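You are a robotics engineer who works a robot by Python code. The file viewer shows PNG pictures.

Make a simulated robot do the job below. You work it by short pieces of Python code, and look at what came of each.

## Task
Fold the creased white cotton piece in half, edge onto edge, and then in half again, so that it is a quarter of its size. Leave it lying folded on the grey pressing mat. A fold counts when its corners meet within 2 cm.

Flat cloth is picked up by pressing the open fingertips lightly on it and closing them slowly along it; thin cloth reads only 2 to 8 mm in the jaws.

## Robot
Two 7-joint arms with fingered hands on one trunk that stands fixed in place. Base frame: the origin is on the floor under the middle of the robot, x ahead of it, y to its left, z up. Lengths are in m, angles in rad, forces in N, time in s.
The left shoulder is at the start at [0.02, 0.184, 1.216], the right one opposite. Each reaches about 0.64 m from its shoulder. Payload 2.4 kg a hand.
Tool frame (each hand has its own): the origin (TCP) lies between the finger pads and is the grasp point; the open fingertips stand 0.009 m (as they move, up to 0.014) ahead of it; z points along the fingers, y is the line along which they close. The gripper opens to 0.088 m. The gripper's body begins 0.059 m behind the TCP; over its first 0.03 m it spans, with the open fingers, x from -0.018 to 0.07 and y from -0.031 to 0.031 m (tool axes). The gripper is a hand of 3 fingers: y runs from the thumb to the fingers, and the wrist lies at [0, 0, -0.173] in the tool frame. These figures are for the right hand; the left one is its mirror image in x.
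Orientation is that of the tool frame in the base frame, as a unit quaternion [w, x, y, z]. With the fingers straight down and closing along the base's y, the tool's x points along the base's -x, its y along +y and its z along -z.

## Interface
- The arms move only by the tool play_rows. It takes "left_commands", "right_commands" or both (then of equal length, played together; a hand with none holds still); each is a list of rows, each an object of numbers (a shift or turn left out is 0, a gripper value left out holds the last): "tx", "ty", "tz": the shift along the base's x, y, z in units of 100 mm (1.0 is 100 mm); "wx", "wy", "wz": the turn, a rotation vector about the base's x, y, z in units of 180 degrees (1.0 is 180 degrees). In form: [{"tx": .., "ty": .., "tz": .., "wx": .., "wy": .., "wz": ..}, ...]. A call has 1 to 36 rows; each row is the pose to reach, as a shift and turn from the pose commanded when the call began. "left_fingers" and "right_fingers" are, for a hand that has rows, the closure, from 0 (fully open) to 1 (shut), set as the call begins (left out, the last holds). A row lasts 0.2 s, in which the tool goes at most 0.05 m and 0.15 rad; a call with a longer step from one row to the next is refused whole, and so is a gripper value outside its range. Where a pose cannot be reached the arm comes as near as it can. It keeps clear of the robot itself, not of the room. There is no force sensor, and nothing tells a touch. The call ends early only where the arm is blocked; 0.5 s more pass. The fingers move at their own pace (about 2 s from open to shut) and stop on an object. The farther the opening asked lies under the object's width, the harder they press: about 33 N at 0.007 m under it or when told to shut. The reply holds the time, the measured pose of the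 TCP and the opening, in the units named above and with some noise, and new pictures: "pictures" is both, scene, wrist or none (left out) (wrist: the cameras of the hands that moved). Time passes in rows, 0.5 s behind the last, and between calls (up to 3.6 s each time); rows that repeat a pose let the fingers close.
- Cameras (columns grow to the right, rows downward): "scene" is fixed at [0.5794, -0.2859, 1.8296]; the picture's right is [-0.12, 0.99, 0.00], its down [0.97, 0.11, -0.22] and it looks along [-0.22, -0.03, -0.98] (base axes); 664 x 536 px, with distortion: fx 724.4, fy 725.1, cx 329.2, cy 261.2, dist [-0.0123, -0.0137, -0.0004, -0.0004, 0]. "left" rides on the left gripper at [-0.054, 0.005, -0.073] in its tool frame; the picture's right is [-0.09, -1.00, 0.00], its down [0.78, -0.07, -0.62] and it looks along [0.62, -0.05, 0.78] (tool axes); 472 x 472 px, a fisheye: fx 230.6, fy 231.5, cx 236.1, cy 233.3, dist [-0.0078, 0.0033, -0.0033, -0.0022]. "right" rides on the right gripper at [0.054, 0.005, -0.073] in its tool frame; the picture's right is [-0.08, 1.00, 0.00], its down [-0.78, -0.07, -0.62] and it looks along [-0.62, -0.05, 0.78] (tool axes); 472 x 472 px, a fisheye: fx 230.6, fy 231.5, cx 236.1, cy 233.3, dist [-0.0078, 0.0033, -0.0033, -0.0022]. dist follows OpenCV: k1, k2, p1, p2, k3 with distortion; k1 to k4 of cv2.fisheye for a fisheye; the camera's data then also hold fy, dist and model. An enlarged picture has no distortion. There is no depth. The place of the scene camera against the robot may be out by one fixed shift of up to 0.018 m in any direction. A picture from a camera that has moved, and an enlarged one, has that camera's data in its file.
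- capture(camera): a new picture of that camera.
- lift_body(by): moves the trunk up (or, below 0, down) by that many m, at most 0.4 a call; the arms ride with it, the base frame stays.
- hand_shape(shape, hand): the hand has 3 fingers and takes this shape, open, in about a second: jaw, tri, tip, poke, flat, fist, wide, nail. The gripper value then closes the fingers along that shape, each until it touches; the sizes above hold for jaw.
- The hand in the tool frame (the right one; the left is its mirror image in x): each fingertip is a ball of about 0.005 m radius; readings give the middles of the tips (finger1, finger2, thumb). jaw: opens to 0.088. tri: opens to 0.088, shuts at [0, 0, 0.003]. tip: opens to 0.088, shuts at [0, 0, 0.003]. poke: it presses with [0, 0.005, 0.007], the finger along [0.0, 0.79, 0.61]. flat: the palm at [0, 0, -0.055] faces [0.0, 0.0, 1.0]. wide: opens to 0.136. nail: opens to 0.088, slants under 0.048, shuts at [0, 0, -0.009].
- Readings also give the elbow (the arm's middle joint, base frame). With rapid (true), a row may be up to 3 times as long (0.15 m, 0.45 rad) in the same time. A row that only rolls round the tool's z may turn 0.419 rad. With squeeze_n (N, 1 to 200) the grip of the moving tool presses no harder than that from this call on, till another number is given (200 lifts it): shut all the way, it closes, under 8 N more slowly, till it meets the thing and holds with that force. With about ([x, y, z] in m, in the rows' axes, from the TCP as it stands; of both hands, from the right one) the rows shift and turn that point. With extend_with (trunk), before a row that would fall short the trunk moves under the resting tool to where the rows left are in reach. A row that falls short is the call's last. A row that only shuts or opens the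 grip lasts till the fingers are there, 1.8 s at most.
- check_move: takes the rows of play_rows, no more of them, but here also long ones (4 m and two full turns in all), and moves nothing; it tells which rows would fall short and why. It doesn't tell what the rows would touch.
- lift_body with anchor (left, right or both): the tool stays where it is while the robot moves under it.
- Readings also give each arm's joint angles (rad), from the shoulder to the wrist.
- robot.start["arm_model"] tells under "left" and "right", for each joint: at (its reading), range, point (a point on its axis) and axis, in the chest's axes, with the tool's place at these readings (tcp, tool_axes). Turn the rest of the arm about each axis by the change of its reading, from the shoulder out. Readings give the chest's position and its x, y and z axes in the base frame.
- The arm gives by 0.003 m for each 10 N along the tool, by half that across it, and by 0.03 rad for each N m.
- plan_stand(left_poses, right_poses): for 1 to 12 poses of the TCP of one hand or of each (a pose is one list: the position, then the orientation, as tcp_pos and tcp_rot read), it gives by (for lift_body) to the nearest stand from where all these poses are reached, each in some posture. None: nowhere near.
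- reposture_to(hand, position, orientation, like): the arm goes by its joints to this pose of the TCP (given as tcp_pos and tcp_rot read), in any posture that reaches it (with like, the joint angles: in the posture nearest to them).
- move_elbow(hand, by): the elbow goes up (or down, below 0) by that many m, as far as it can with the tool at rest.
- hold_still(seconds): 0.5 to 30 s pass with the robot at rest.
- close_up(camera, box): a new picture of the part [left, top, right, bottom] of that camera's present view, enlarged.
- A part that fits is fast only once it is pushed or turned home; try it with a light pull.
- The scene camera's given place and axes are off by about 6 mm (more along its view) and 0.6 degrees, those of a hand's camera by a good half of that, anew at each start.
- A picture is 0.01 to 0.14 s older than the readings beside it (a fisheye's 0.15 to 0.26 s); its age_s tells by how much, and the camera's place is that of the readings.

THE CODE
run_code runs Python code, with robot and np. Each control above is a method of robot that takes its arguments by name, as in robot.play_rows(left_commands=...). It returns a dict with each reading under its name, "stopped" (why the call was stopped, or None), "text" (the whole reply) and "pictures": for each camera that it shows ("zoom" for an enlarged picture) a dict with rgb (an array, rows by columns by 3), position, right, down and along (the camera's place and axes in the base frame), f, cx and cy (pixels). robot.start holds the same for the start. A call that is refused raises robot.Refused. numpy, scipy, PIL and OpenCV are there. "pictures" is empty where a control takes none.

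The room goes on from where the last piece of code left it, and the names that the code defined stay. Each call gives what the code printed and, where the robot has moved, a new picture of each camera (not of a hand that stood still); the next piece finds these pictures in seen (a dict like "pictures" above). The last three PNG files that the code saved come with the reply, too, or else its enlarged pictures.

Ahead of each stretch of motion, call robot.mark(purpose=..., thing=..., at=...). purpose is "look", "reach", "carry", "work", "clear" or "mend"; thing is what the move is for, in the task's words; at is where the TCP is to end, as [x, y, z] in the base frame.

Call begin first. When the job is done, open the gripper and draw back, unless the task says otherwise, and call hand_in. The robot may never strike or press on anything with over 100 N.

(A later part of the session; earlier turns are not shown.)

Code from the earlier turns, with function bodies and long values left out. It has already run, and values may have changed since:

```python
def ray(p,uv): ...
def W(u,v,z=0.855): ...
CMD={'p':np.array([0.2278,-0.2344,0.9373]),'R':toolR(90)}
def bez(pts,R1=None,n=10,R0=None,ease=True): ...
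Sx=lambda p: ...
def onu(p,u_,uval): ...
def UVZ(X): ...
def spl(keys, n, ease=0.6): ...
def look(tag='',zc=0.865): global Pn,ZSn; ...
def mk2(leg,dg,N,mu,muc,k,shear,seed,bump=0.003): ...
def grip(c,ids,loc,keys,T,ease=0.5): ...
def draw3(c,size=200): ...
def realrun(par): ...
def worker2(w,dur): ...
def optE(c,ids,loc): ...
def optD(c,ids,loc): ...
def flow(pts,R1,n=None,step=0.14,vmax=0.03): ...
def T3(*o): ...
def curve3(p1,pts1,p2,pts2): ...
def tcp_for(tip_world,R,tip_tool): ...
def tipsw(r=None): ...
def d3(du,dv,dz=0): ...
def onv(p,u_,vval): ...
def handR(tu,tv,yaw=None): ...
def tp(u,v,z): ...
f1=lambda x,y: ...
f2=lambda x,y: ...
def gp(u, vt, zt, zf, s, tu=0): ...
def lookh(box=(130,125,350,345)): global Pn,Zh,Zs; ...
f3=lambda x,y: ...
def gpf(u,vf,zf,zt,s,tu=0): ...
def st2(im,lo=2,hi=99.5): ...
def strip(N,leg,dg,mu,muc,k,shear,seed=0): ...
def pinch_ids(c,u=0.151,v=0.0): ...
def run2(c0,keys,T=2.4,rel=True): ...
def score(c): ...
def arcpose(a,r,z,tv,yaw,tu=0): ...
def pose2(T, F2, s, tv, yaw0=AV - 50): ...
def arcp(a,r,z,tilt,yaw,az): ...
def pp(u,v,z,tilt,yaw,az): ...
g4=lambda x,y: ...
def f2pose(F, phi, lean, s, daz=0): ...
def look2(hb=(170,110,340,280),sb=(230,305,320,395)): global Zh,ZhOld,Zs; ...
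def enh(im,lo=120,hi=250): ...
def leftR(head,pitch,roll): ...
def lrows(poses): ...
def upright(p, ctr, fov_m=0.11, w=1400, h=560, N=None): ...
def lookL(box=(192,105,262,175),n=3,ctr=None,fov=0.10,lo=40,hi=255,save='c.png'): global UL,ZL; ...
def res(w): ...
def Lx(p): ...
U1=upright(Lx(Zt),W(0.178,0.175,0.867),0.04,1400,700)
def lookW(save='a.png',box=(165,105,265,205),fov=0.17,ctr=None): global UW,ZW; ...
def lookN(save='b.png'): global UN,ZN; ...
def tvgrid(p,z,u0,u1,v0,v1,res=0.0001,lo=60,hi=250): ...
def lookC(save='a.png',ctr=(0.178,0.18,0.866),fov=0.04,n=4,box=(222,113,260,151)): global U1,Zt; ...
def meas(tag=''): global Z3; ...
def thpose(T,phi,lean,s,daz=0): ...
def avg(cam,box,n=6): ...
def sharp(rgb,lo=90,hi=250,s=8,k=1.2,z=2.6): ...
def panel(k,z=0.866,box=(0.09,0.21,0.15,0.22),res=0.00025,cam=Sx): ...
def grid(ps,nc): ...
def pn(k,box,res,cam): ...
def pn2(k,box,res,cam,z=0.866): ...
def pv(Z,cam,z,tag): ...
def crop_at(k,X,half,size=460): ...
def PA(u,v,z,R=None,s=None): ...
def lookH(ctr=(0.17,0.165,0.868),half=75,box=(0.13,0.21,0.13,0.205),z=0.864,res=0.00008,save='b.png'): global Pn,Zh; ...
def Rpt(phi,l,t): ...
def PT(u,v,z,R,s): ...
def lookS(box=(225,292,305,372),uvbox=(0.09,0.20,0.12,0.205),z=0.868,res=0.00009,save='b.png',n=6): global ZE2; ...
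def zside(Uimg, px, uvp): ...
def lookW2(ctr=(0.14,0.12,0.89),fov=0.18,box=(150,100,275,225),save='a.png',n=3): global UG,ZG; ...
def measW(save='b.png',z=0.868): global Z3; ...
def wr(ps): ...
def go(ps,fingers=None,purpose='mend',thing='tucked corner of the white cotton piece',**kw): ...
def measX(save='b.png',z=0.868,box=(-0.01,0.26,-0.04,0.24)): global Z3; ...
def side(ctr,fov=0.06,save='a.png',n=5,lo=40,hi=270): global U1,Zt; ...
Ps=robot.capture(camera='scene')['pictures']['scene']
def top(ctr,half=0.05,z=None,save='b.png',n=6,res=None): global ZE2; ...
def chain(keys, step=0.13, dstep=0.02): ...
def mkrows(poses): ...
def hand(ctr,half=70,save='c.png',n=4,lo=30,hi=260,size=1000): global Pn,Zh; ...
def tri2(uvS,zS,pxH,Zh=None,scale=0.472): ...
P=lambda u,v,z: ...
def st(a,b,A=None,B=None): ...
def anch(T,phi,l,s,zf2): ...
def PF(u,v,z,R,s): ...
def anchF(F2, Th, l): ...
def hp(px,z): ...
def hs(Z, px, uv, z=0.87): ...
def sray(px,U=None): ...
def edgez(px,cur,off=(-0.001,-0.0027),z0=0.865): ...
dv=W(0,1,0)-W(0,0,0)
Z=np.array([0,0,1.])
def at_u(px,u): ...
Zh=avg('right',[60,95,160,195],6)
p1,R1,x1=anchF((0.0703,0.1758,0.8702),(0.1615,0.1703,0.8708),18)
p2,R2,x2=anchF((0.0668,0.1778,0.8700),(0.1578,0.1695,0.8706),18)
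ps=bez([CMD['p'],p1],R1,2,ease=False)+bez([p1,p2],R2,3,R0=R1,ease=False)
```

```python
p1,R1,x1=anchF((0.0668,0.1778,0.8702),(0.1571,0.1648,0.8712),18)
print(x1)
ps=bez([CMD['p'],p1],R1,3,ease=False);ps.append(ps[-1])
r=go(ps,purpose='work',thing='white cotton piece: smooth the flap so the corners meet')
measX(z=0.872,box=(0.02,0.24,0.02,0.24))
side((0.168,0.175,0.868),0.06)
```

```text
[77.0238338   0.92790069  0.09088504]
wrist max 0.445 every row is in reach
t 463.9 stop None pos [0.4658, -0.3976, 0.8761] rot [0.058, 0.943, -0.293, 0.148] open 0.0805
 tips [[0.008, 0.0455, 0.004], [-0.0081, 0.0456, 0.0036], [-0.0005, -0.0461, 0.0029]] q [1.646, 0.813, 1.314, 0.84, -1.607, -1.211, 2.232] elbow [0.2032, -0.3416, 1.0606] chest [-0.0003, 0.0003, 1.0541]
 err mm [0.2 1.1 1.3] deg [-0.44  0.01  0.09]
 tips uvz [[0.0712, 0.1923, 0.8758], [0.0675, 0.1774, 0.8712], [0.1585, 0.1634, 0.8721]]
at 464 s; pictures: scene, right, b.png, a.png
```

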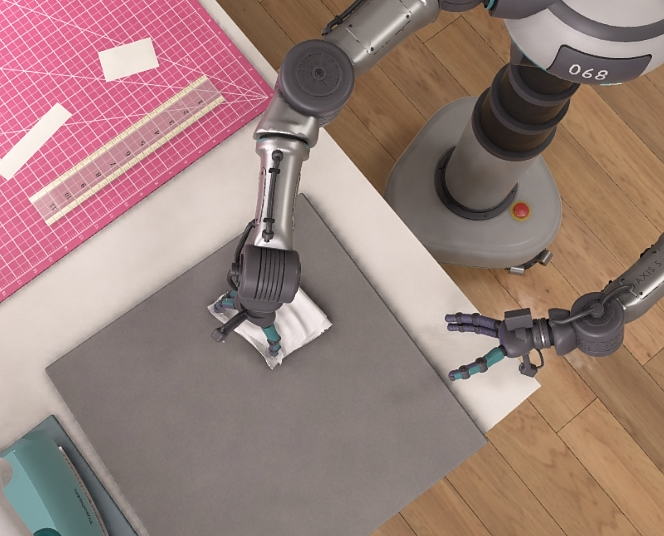

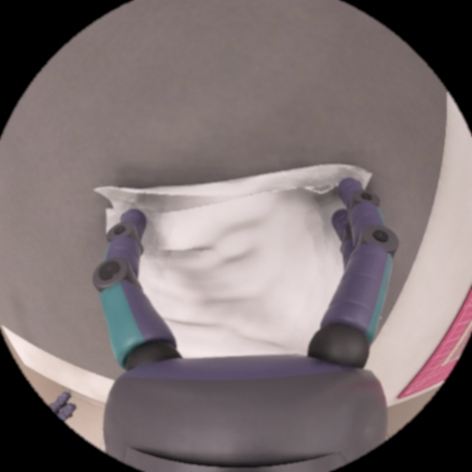

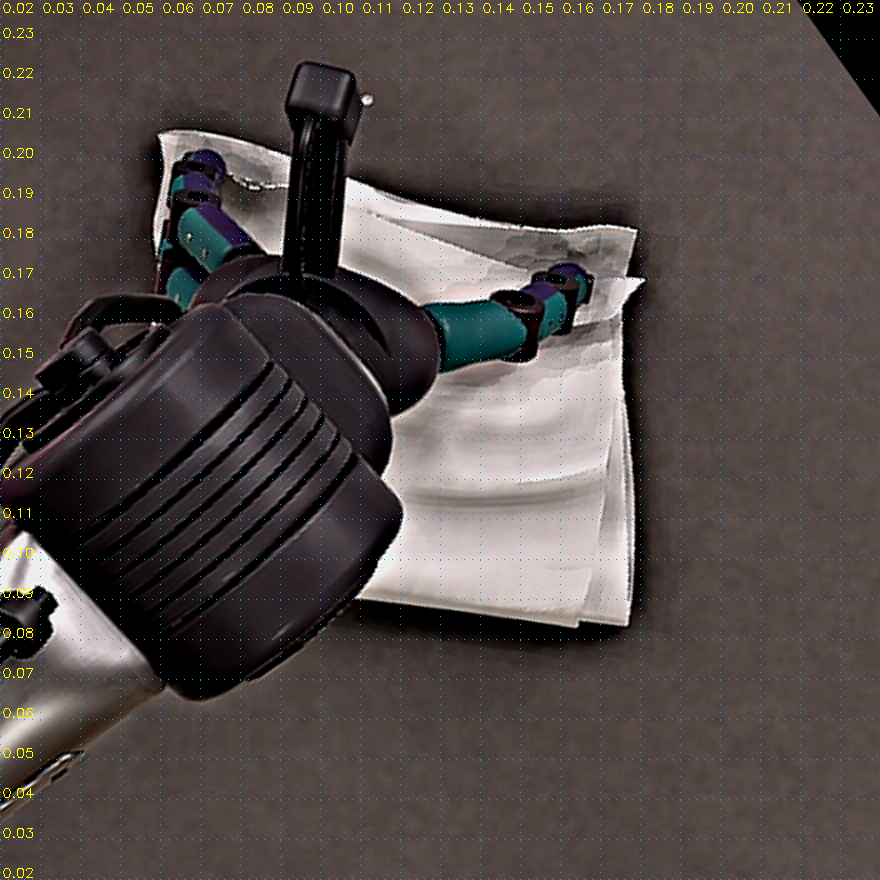

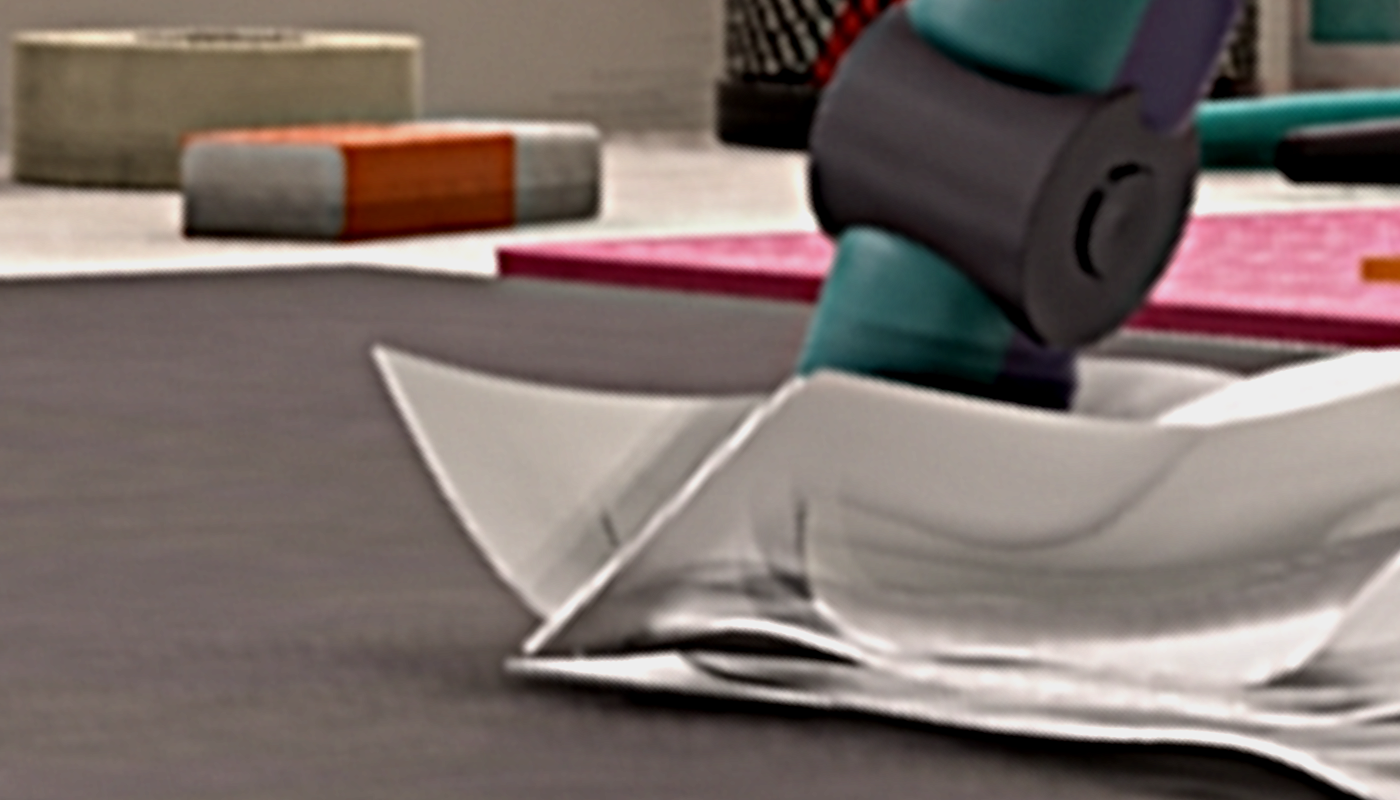

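```python
p0=CMD['p'].copy()
ps=bez([p0,p0+Z*0.022,p0+Z*0.032-dv*0.02],None,6);ps+= [ps[-1]]*2
r=go(ps,purpose='clear',thing='white cotton piece')
measX(z=0.872,box=(0.02,0.24,0.02,0.24))
side((0.168,0.175,0.868),0.06)
```

```text
wrist max 0.442 every row is in reach
t 465.6 stop None pos [0.4525, -0.3834, 0.9069] rot [0.058, 0.943, -0.293, 0.148] open 0.0805
 tips [[0.008, 0.0455, 0.004], [-0.0081, 0.0456, 0.0036], [-0.0005, -0.0461, 0.0029]] q [1.766, 0.895, 1.283, 1.065, -1.639, -1.299, 2.36] elbow [0.1879, -0.3536, 1.0823] chest [-0.0002, 0.0002, 1.0541]
 err mm [0.3 0.5 0.1] deg [-0.44  0.01  0.09]
 tips uvz [[0.0709, 0.1729, 0.9066], [0.0672, 0.1579, 0.902], [0.1581, 0.144, 0.9029]]
at 466 s; pictures: scene, right, b.png, a.png
```

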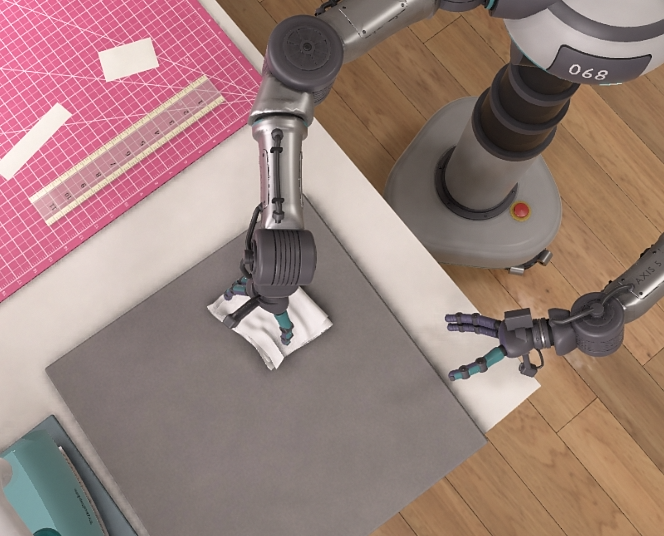

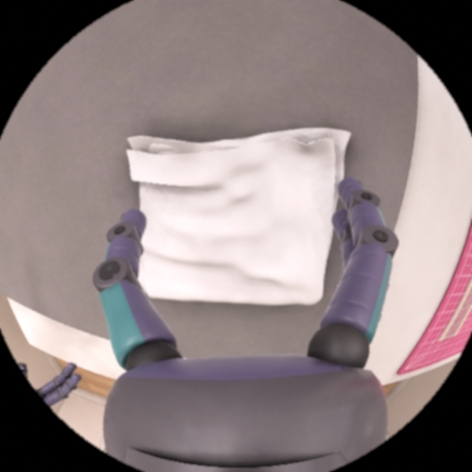

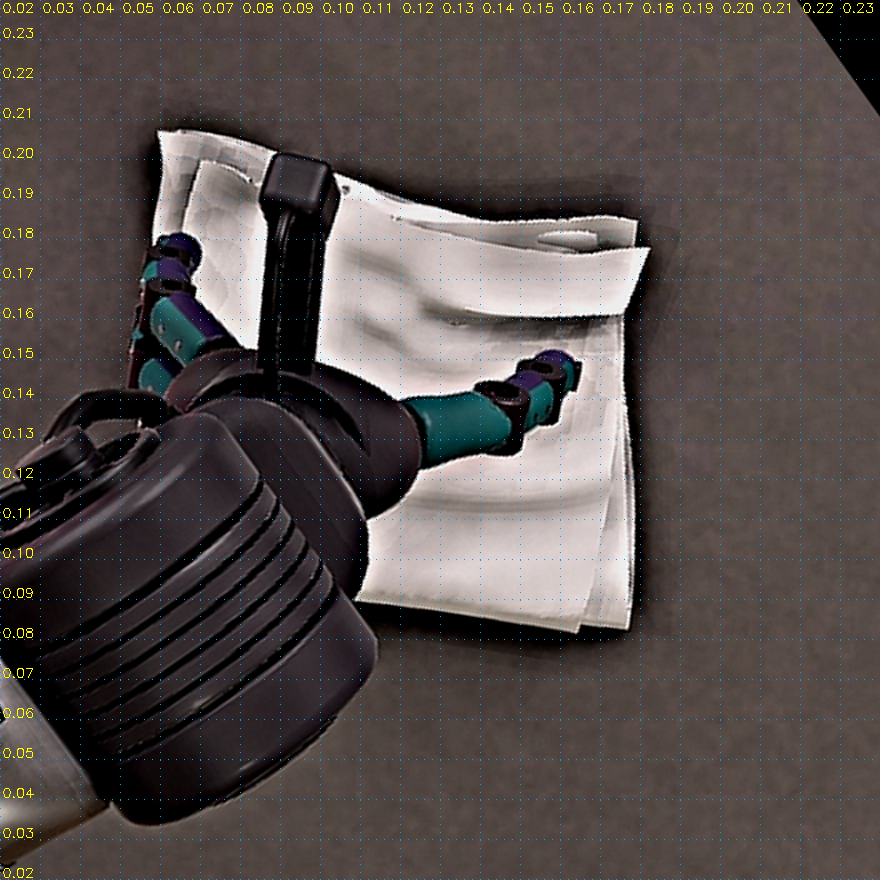

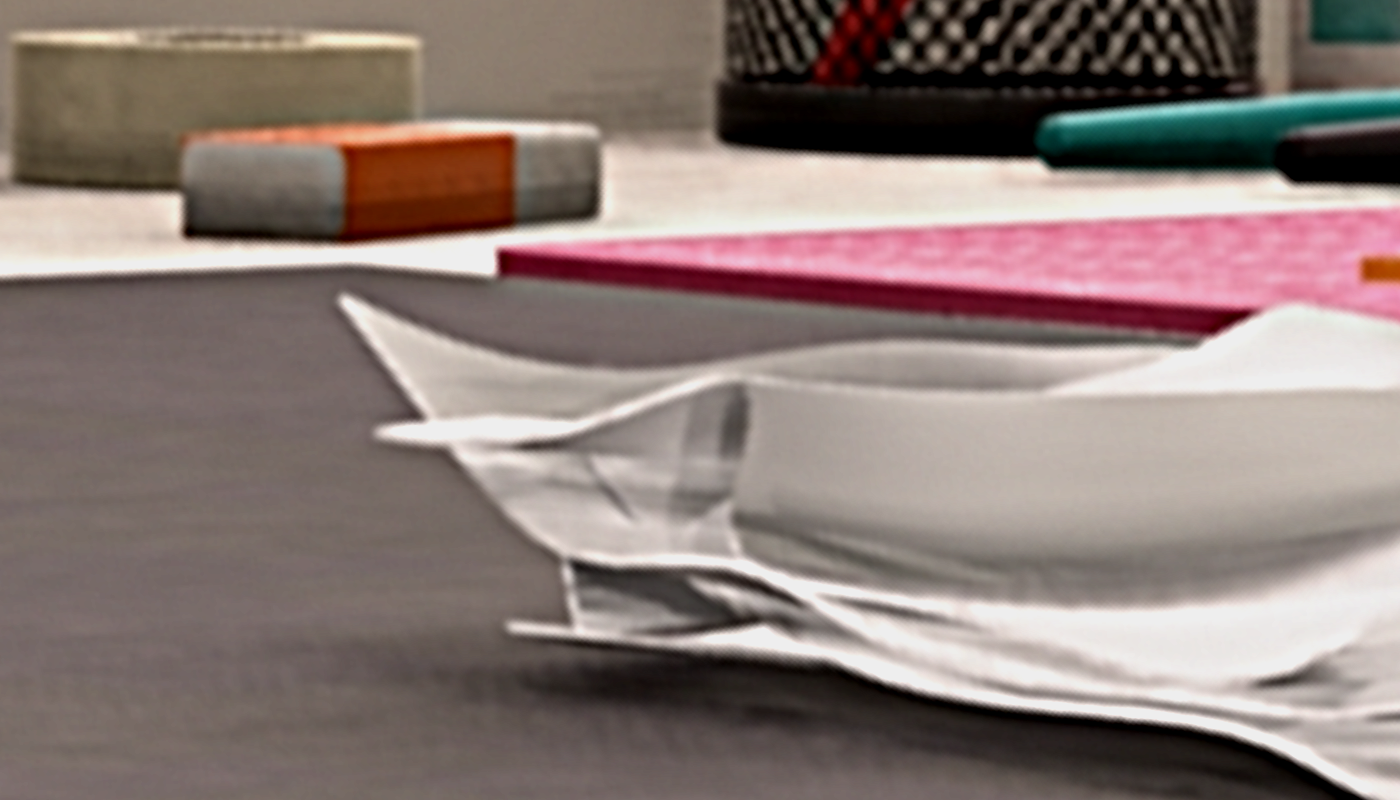

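```python
top((0.168,0.175,0.872),0.03,save='b.png')
hand((0.172,0.178,0.87),40,save='c.png')
side((0.168,0.175,0.868),0.05,n=8)
print(UVZ(U1['position']))
```

```text
[[ 0.35991995 -0.07831776  0.9018    ]]
at 466 s; pictures: b.png, c.png, a.png
```

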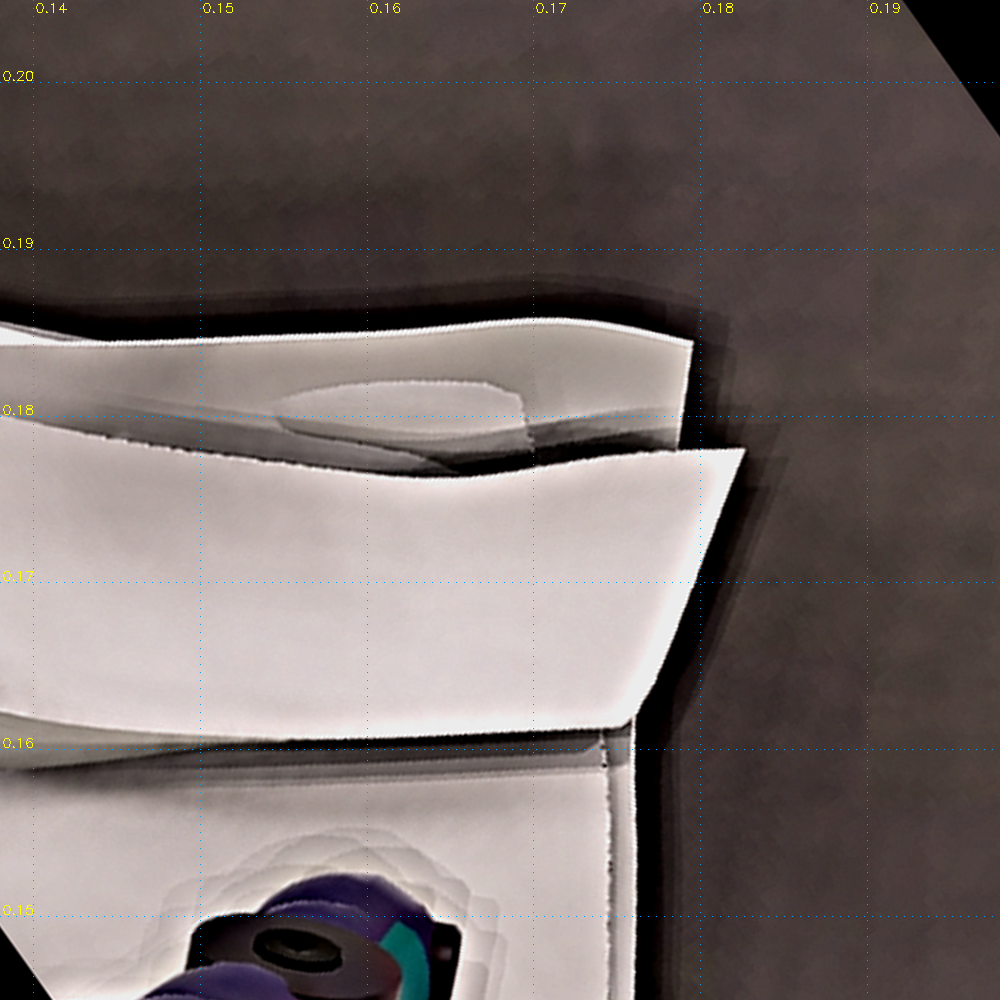

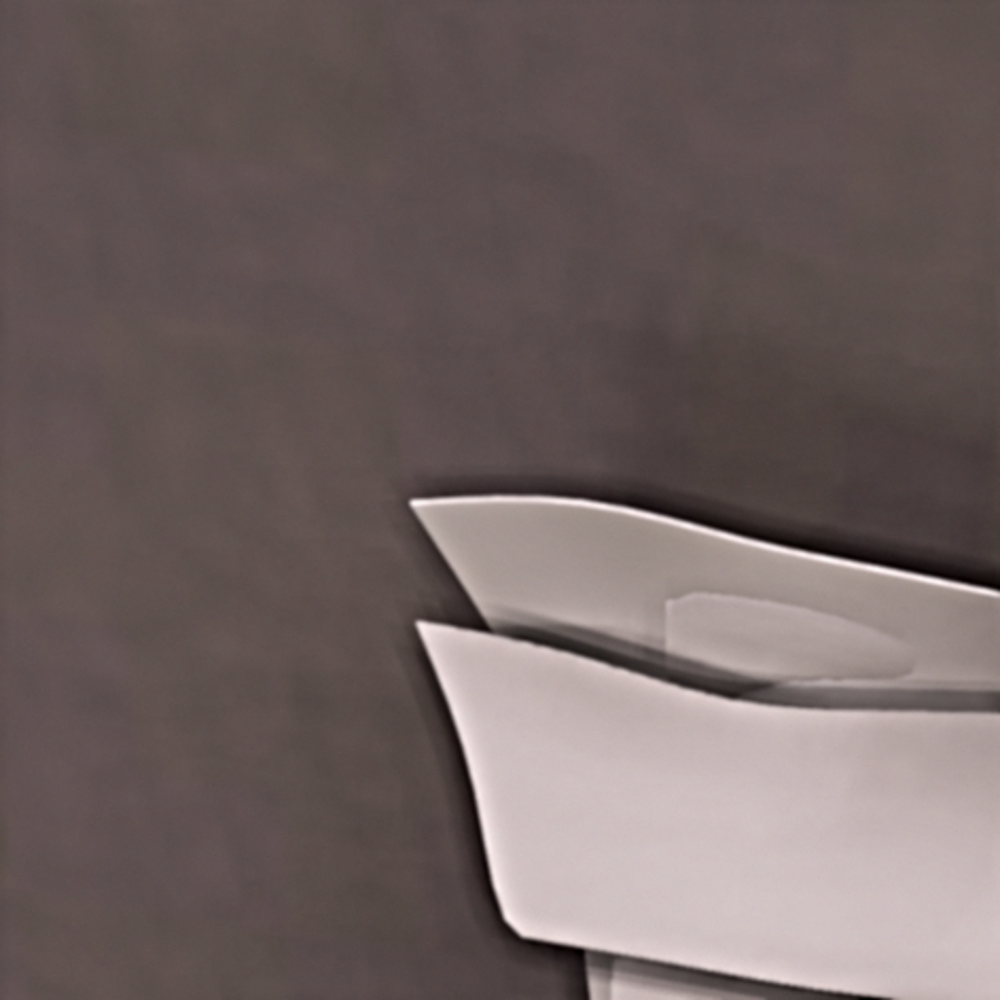

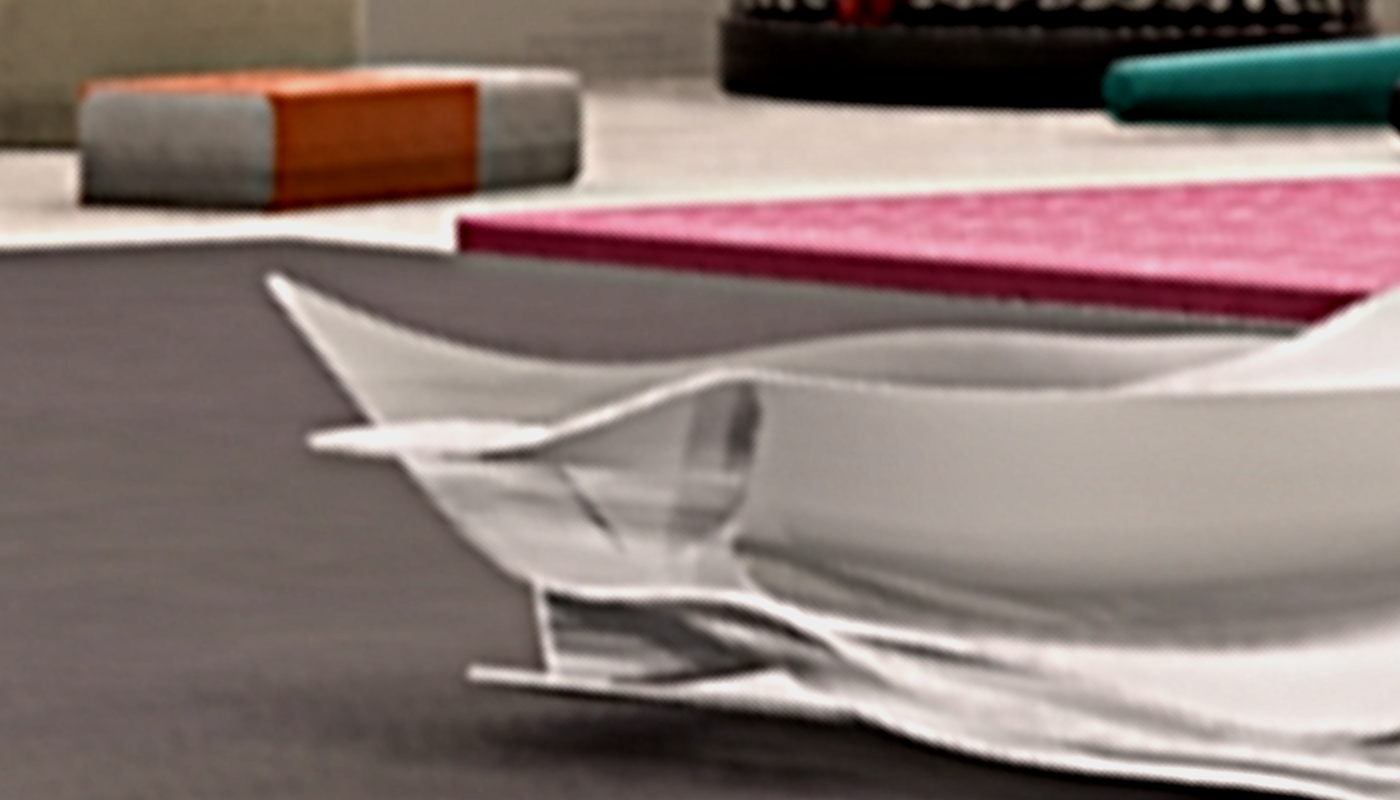

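```python
def ss(px,uv,z=0.872):
    o1=U1['position'];d1=ray(U1,list(px))[0];d1=d1/np.linalg.norm(d1)
    S_=Sx(Ps);o2=S_['position'];d2=W(uv[0],uv[1],z)-o2;d2/=np.linalg.norm(d2)
    t=np.linalg.lstsq(np.stack([d1,-d2],1),o2-o1,rcond=None)[0]
    return UVZ(o1+t[0]*d1)[0].round(4),UVZ(o2+t[1]*d2)[0].round(4)
print('A',ss((268,272),(0.1796,0.1844)),hs(Zh,(410,500),(0.1796,0.1844),0.872))
print('B',ss((306,441),(0.1827,0.178)),hs(Zh,(415,620),(0.1827,0.178),0.872))
for u in (0.174,0.176,0.178): print('C',at_u((467,673),u),'D',at_u((553,675),u))
print(UVZ(Sx(Ps)['position']))
```

```text
A (array([0.18  , 0.1846, 0.8726]), array([0.1797, 0.1844, 0.8726])) (array([[0.1798, 0.1813, 0.8747]]), array([[0.1799, 0.1843, 0.8748]]))
B (array([0.1827, 0.1784, 0.8672]), array([0.1822, 0.1781, 0.8673])) (array([[0.1822, 0.1749, 0.8701]]), array([[0.1825, 0.178 , 0.8701]]))
C [0.174 0.181 0.858] D [0.174  0.1757 0.8585]
C [0.176  0.1782 0.8585] D [0.176 0.173 0.859]
C [0.178  0.1754 0.859 ] D [0.178  0.1703 0.8594]
[[0.27730764 0.16263247 1.83677144]]
at 466 s; pictures: none, as the robot has not moved
```

```python
top((0.072,0.195,0.868),0.025,save='b.png')
hand((0.068,0.198,0.868),40,save='c.png',lo=100,hi=270)
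side((0.07,0.2,0.868),0.07,n=8)
```

```text
at 466 s; pictures: b.png, c.png, a.png
```

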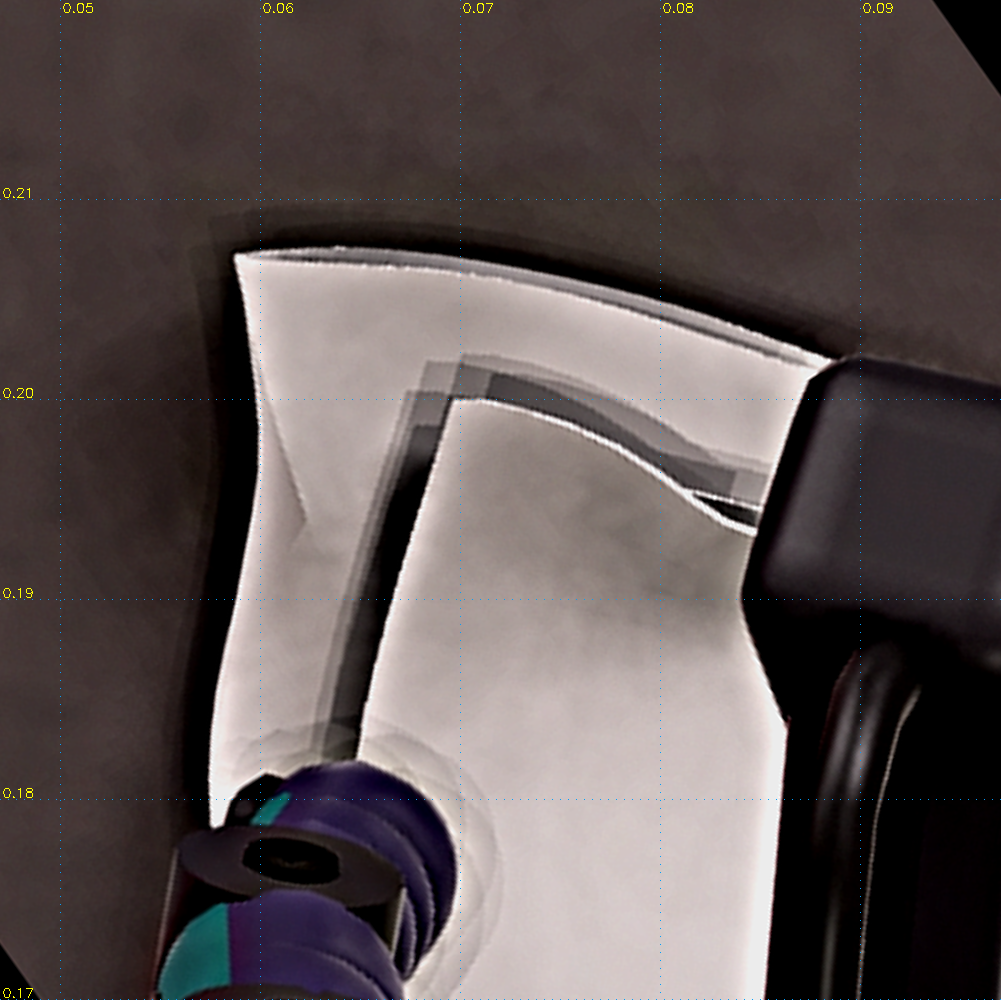

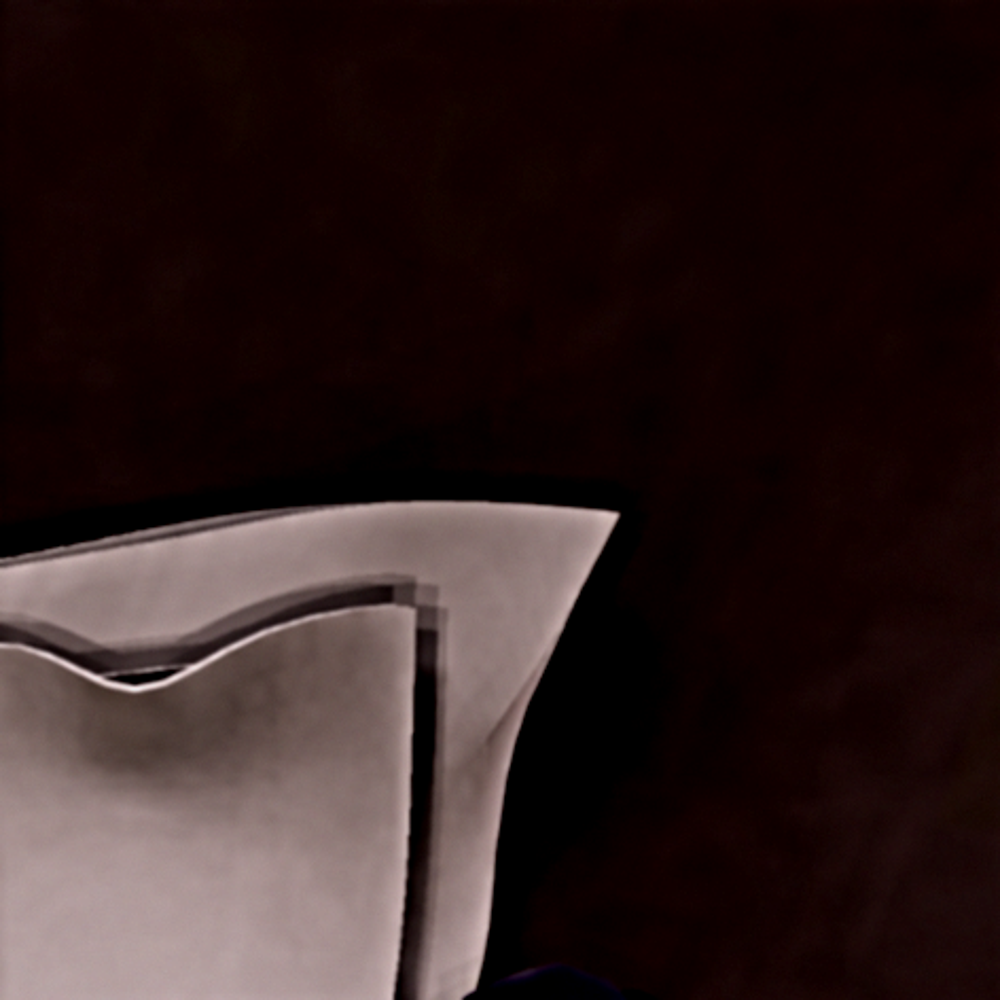

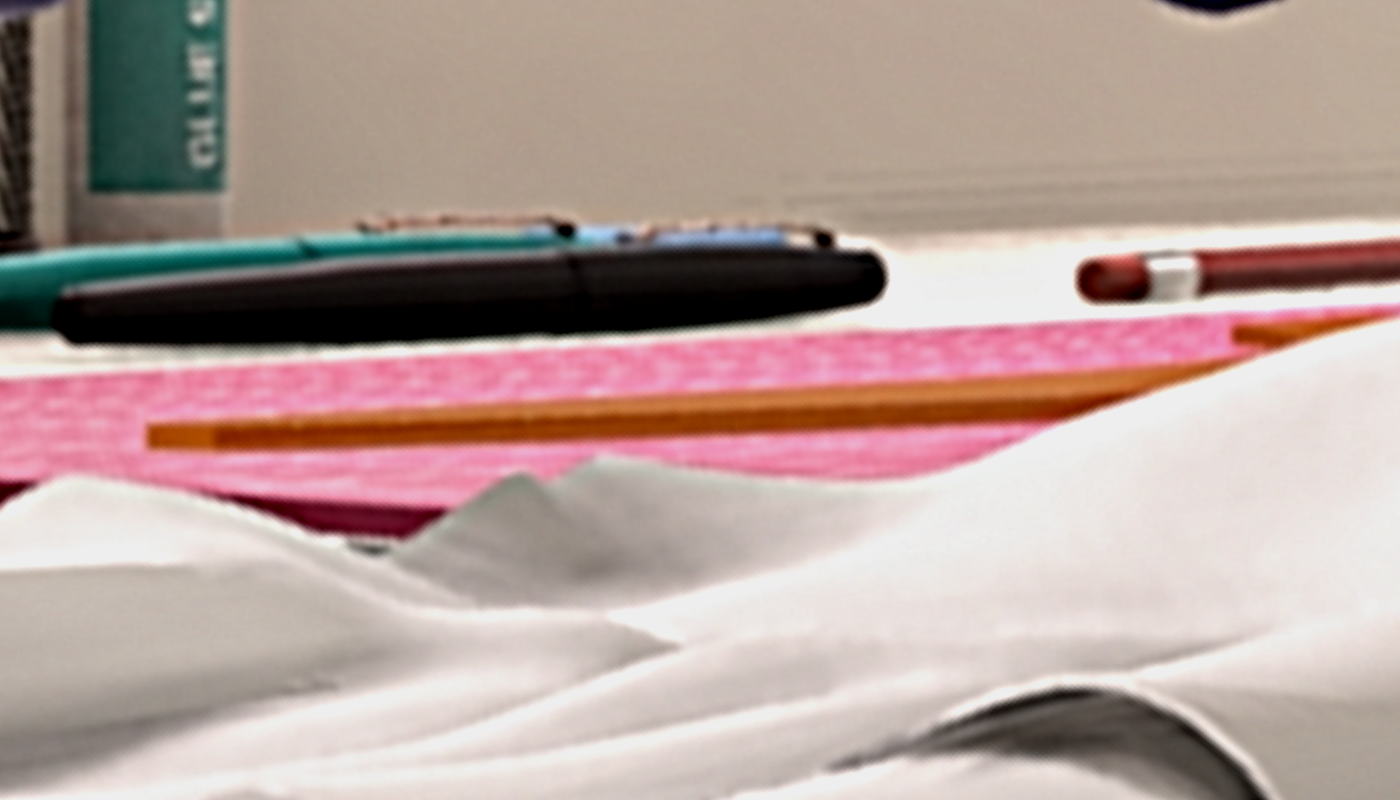

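```python
print('F',hs(Zh,(620,513),(0.0587,0.2072),0.868))
print('N',hs(Zh,(415,605),(0.0697,0.200),0.868))
print(UVZ(Zh['position']))
side((0.12,0.14,0.87),0.19,n=6)
```

```text
F (array([[0.0563, 0.204 , 0.8655]]), array([[0.0581, 0.2073, 0.8652]]))
N (array([[0.0682, 0.1969, 0.8683]]), array([[0.0697, 0.2   , 0.8681]]))
[[0.11893266 0.18116167 0.9922    ]]
at 466 s; pictures: a.png
```

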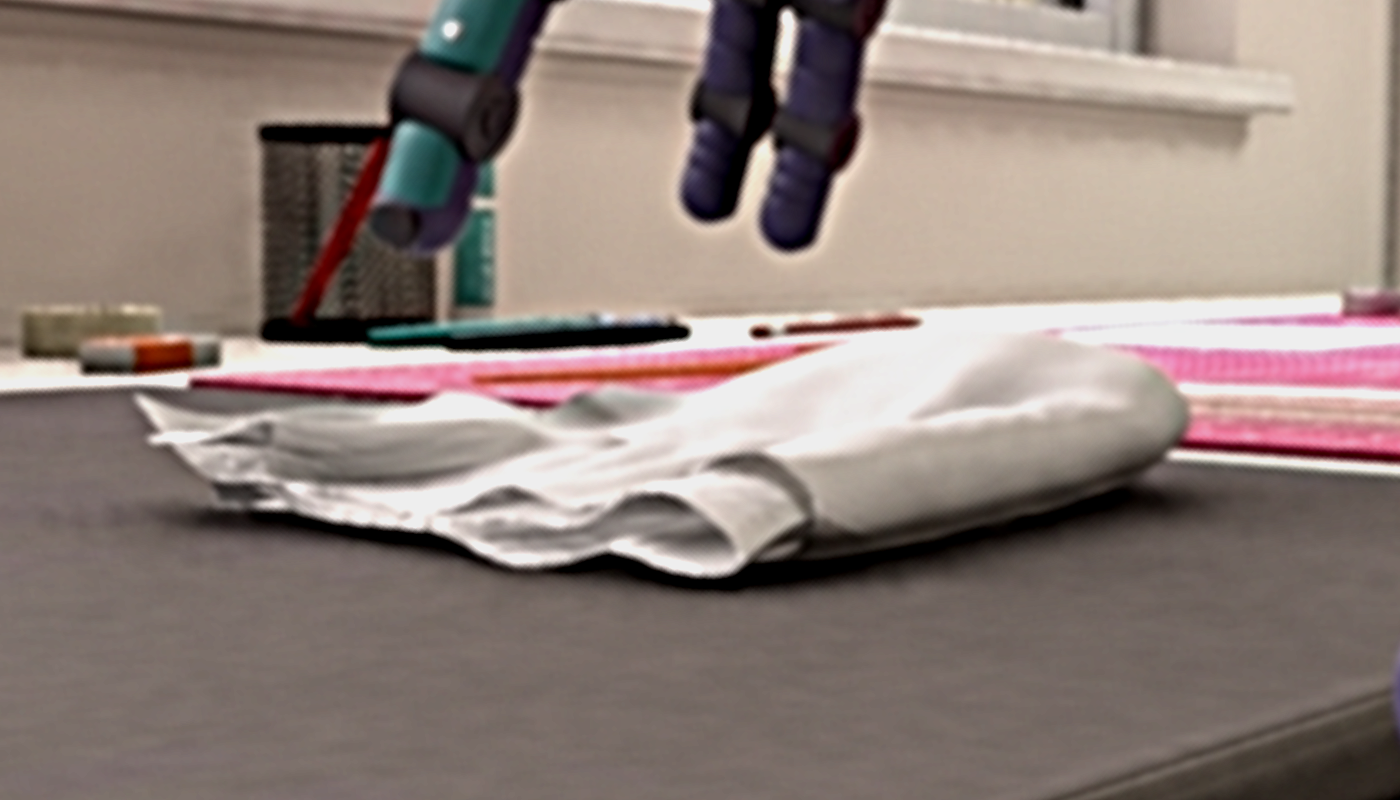

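```python
for px in [(950,333),(1050,338),(1150,368),(1190,410),(1165,460),(700,395)]:
    print(px,[at_u(px,u).tolist() for u in (0.06,0.07,0.08)])
print('mat ref',at_u((700,578),0.177),at_u((540,570),0.178))
hand((0.085,0.115,0.875),70,save='c.png',lo=120,hi=275)
side((0.07,0.115,0.872),0.09,n=6,lo=90,hi=275)
```

```text
(950, 333) [[0.06, 0.1424, 0.8759], [0.07, 0.135, 0.8768], [0.08, 0.1277, 0.8776]]
(1050, 338) [[0.06, 0.1239, 0.876], [0.07, 0.1172, 0.8769], [0.08, 0.1104, 0.8777]]
(1150, 368) [[0.06, 0.1066, 0.8725], [0.07, 0.1004, 0.8735], [0.08, 0.0942, 0.8745]]
(1190, 410) [[0.06, 0.0998, 0.8669], [0.07, 0.0939, 0.868], [0.08, 0.088, 0.8692]]
(1165, 460) [[0.06, 0.1038, 0.8593], [0.07, 0.0977, 0.8607], [0.08, 0.0916, 0.8622]]
(700, 395) [[0.06, 0.1946, 0.8629], [0.07, 0.1855, 0.8642], [0.08, 0.1764, 0.8655]]
mat ref [0.177  0.0881 0.8589] [0.178  0.1111 0.8573]
at 466 s; pictures: c.png, a.png
```

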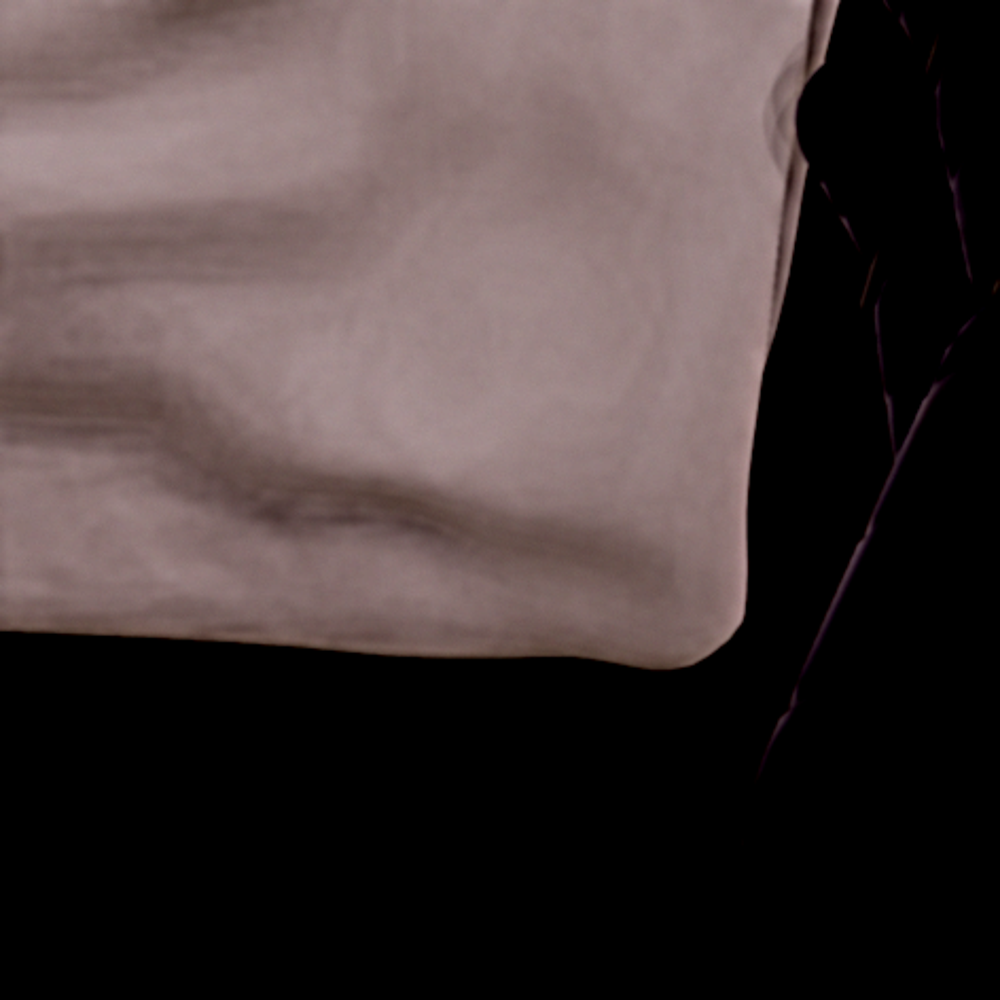

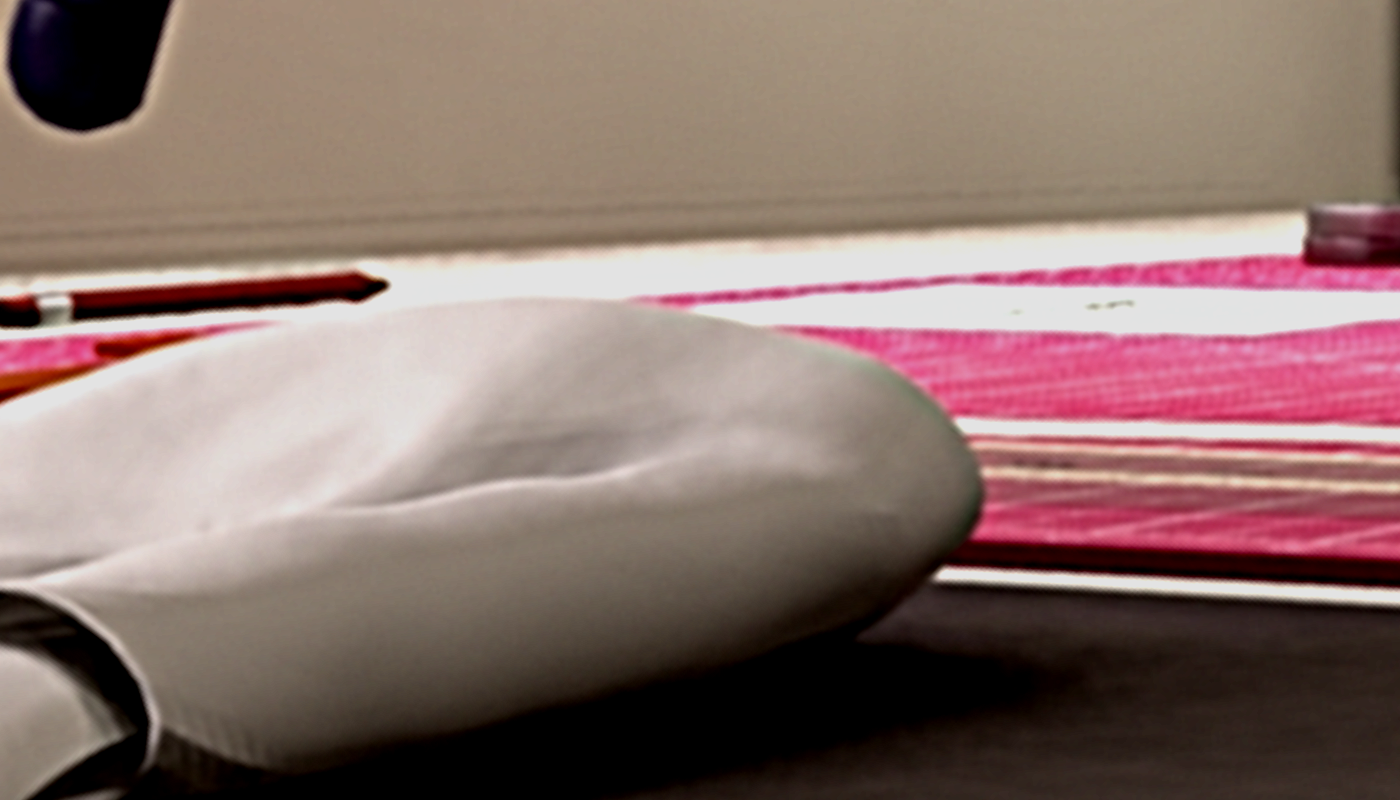

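```python
s=0.0913
pa,Ra,t=anch((0.1715,0.1765,0.888),84,21,s,0.894)
pb,Rb,t=anch((0.1715,0.1785,0.8745),84,21,s,0.8805)
p0=CMD['p'].copy()
ps=bez([p0,pa+Z*0.008,pa],Ra,6)+bez([pa,pb],Rb,4,R0=Ra,ease=False);ps.append(ps[-1])
r=go(ps,purpose='work',thing='white cotton piece: press the curled corner flat')
top((0.168,0.175,0.872),0.03,save='b.png')
side((0.168,0.175,0.868),0.06)
```

```text
wrist max 0.454 every row is in reach
t 468.2 stop None pos [0.481, -0.3949, 0.88] rot [0.111, 0.92, -0.342, 0.152] open 0.0805
 tips [[0.008, 0.0455, 0.004], [-0.0081, 0.0456, 0.0036], [-0.0005, -0.0461, 0.0029]] q [1.648, 0.644, 1.239, 0.634, -1.627, -1.241, 2.316] elbow [0.2265, -0.3102, 1.0602] chest [-0.0002, 0.0002, 1.0541]
 err mm [-0.2  0.5 -1.7] deg [-0.13  0.16 -0.06]
 tips uvz [[0.0824, 0.1952, 0.8837], [0.0802, 0.1802, 0.8783], [0.172, 0.1775, 0.8725]]
at 468 s; pictures: scene, right, b.png, a.png
```

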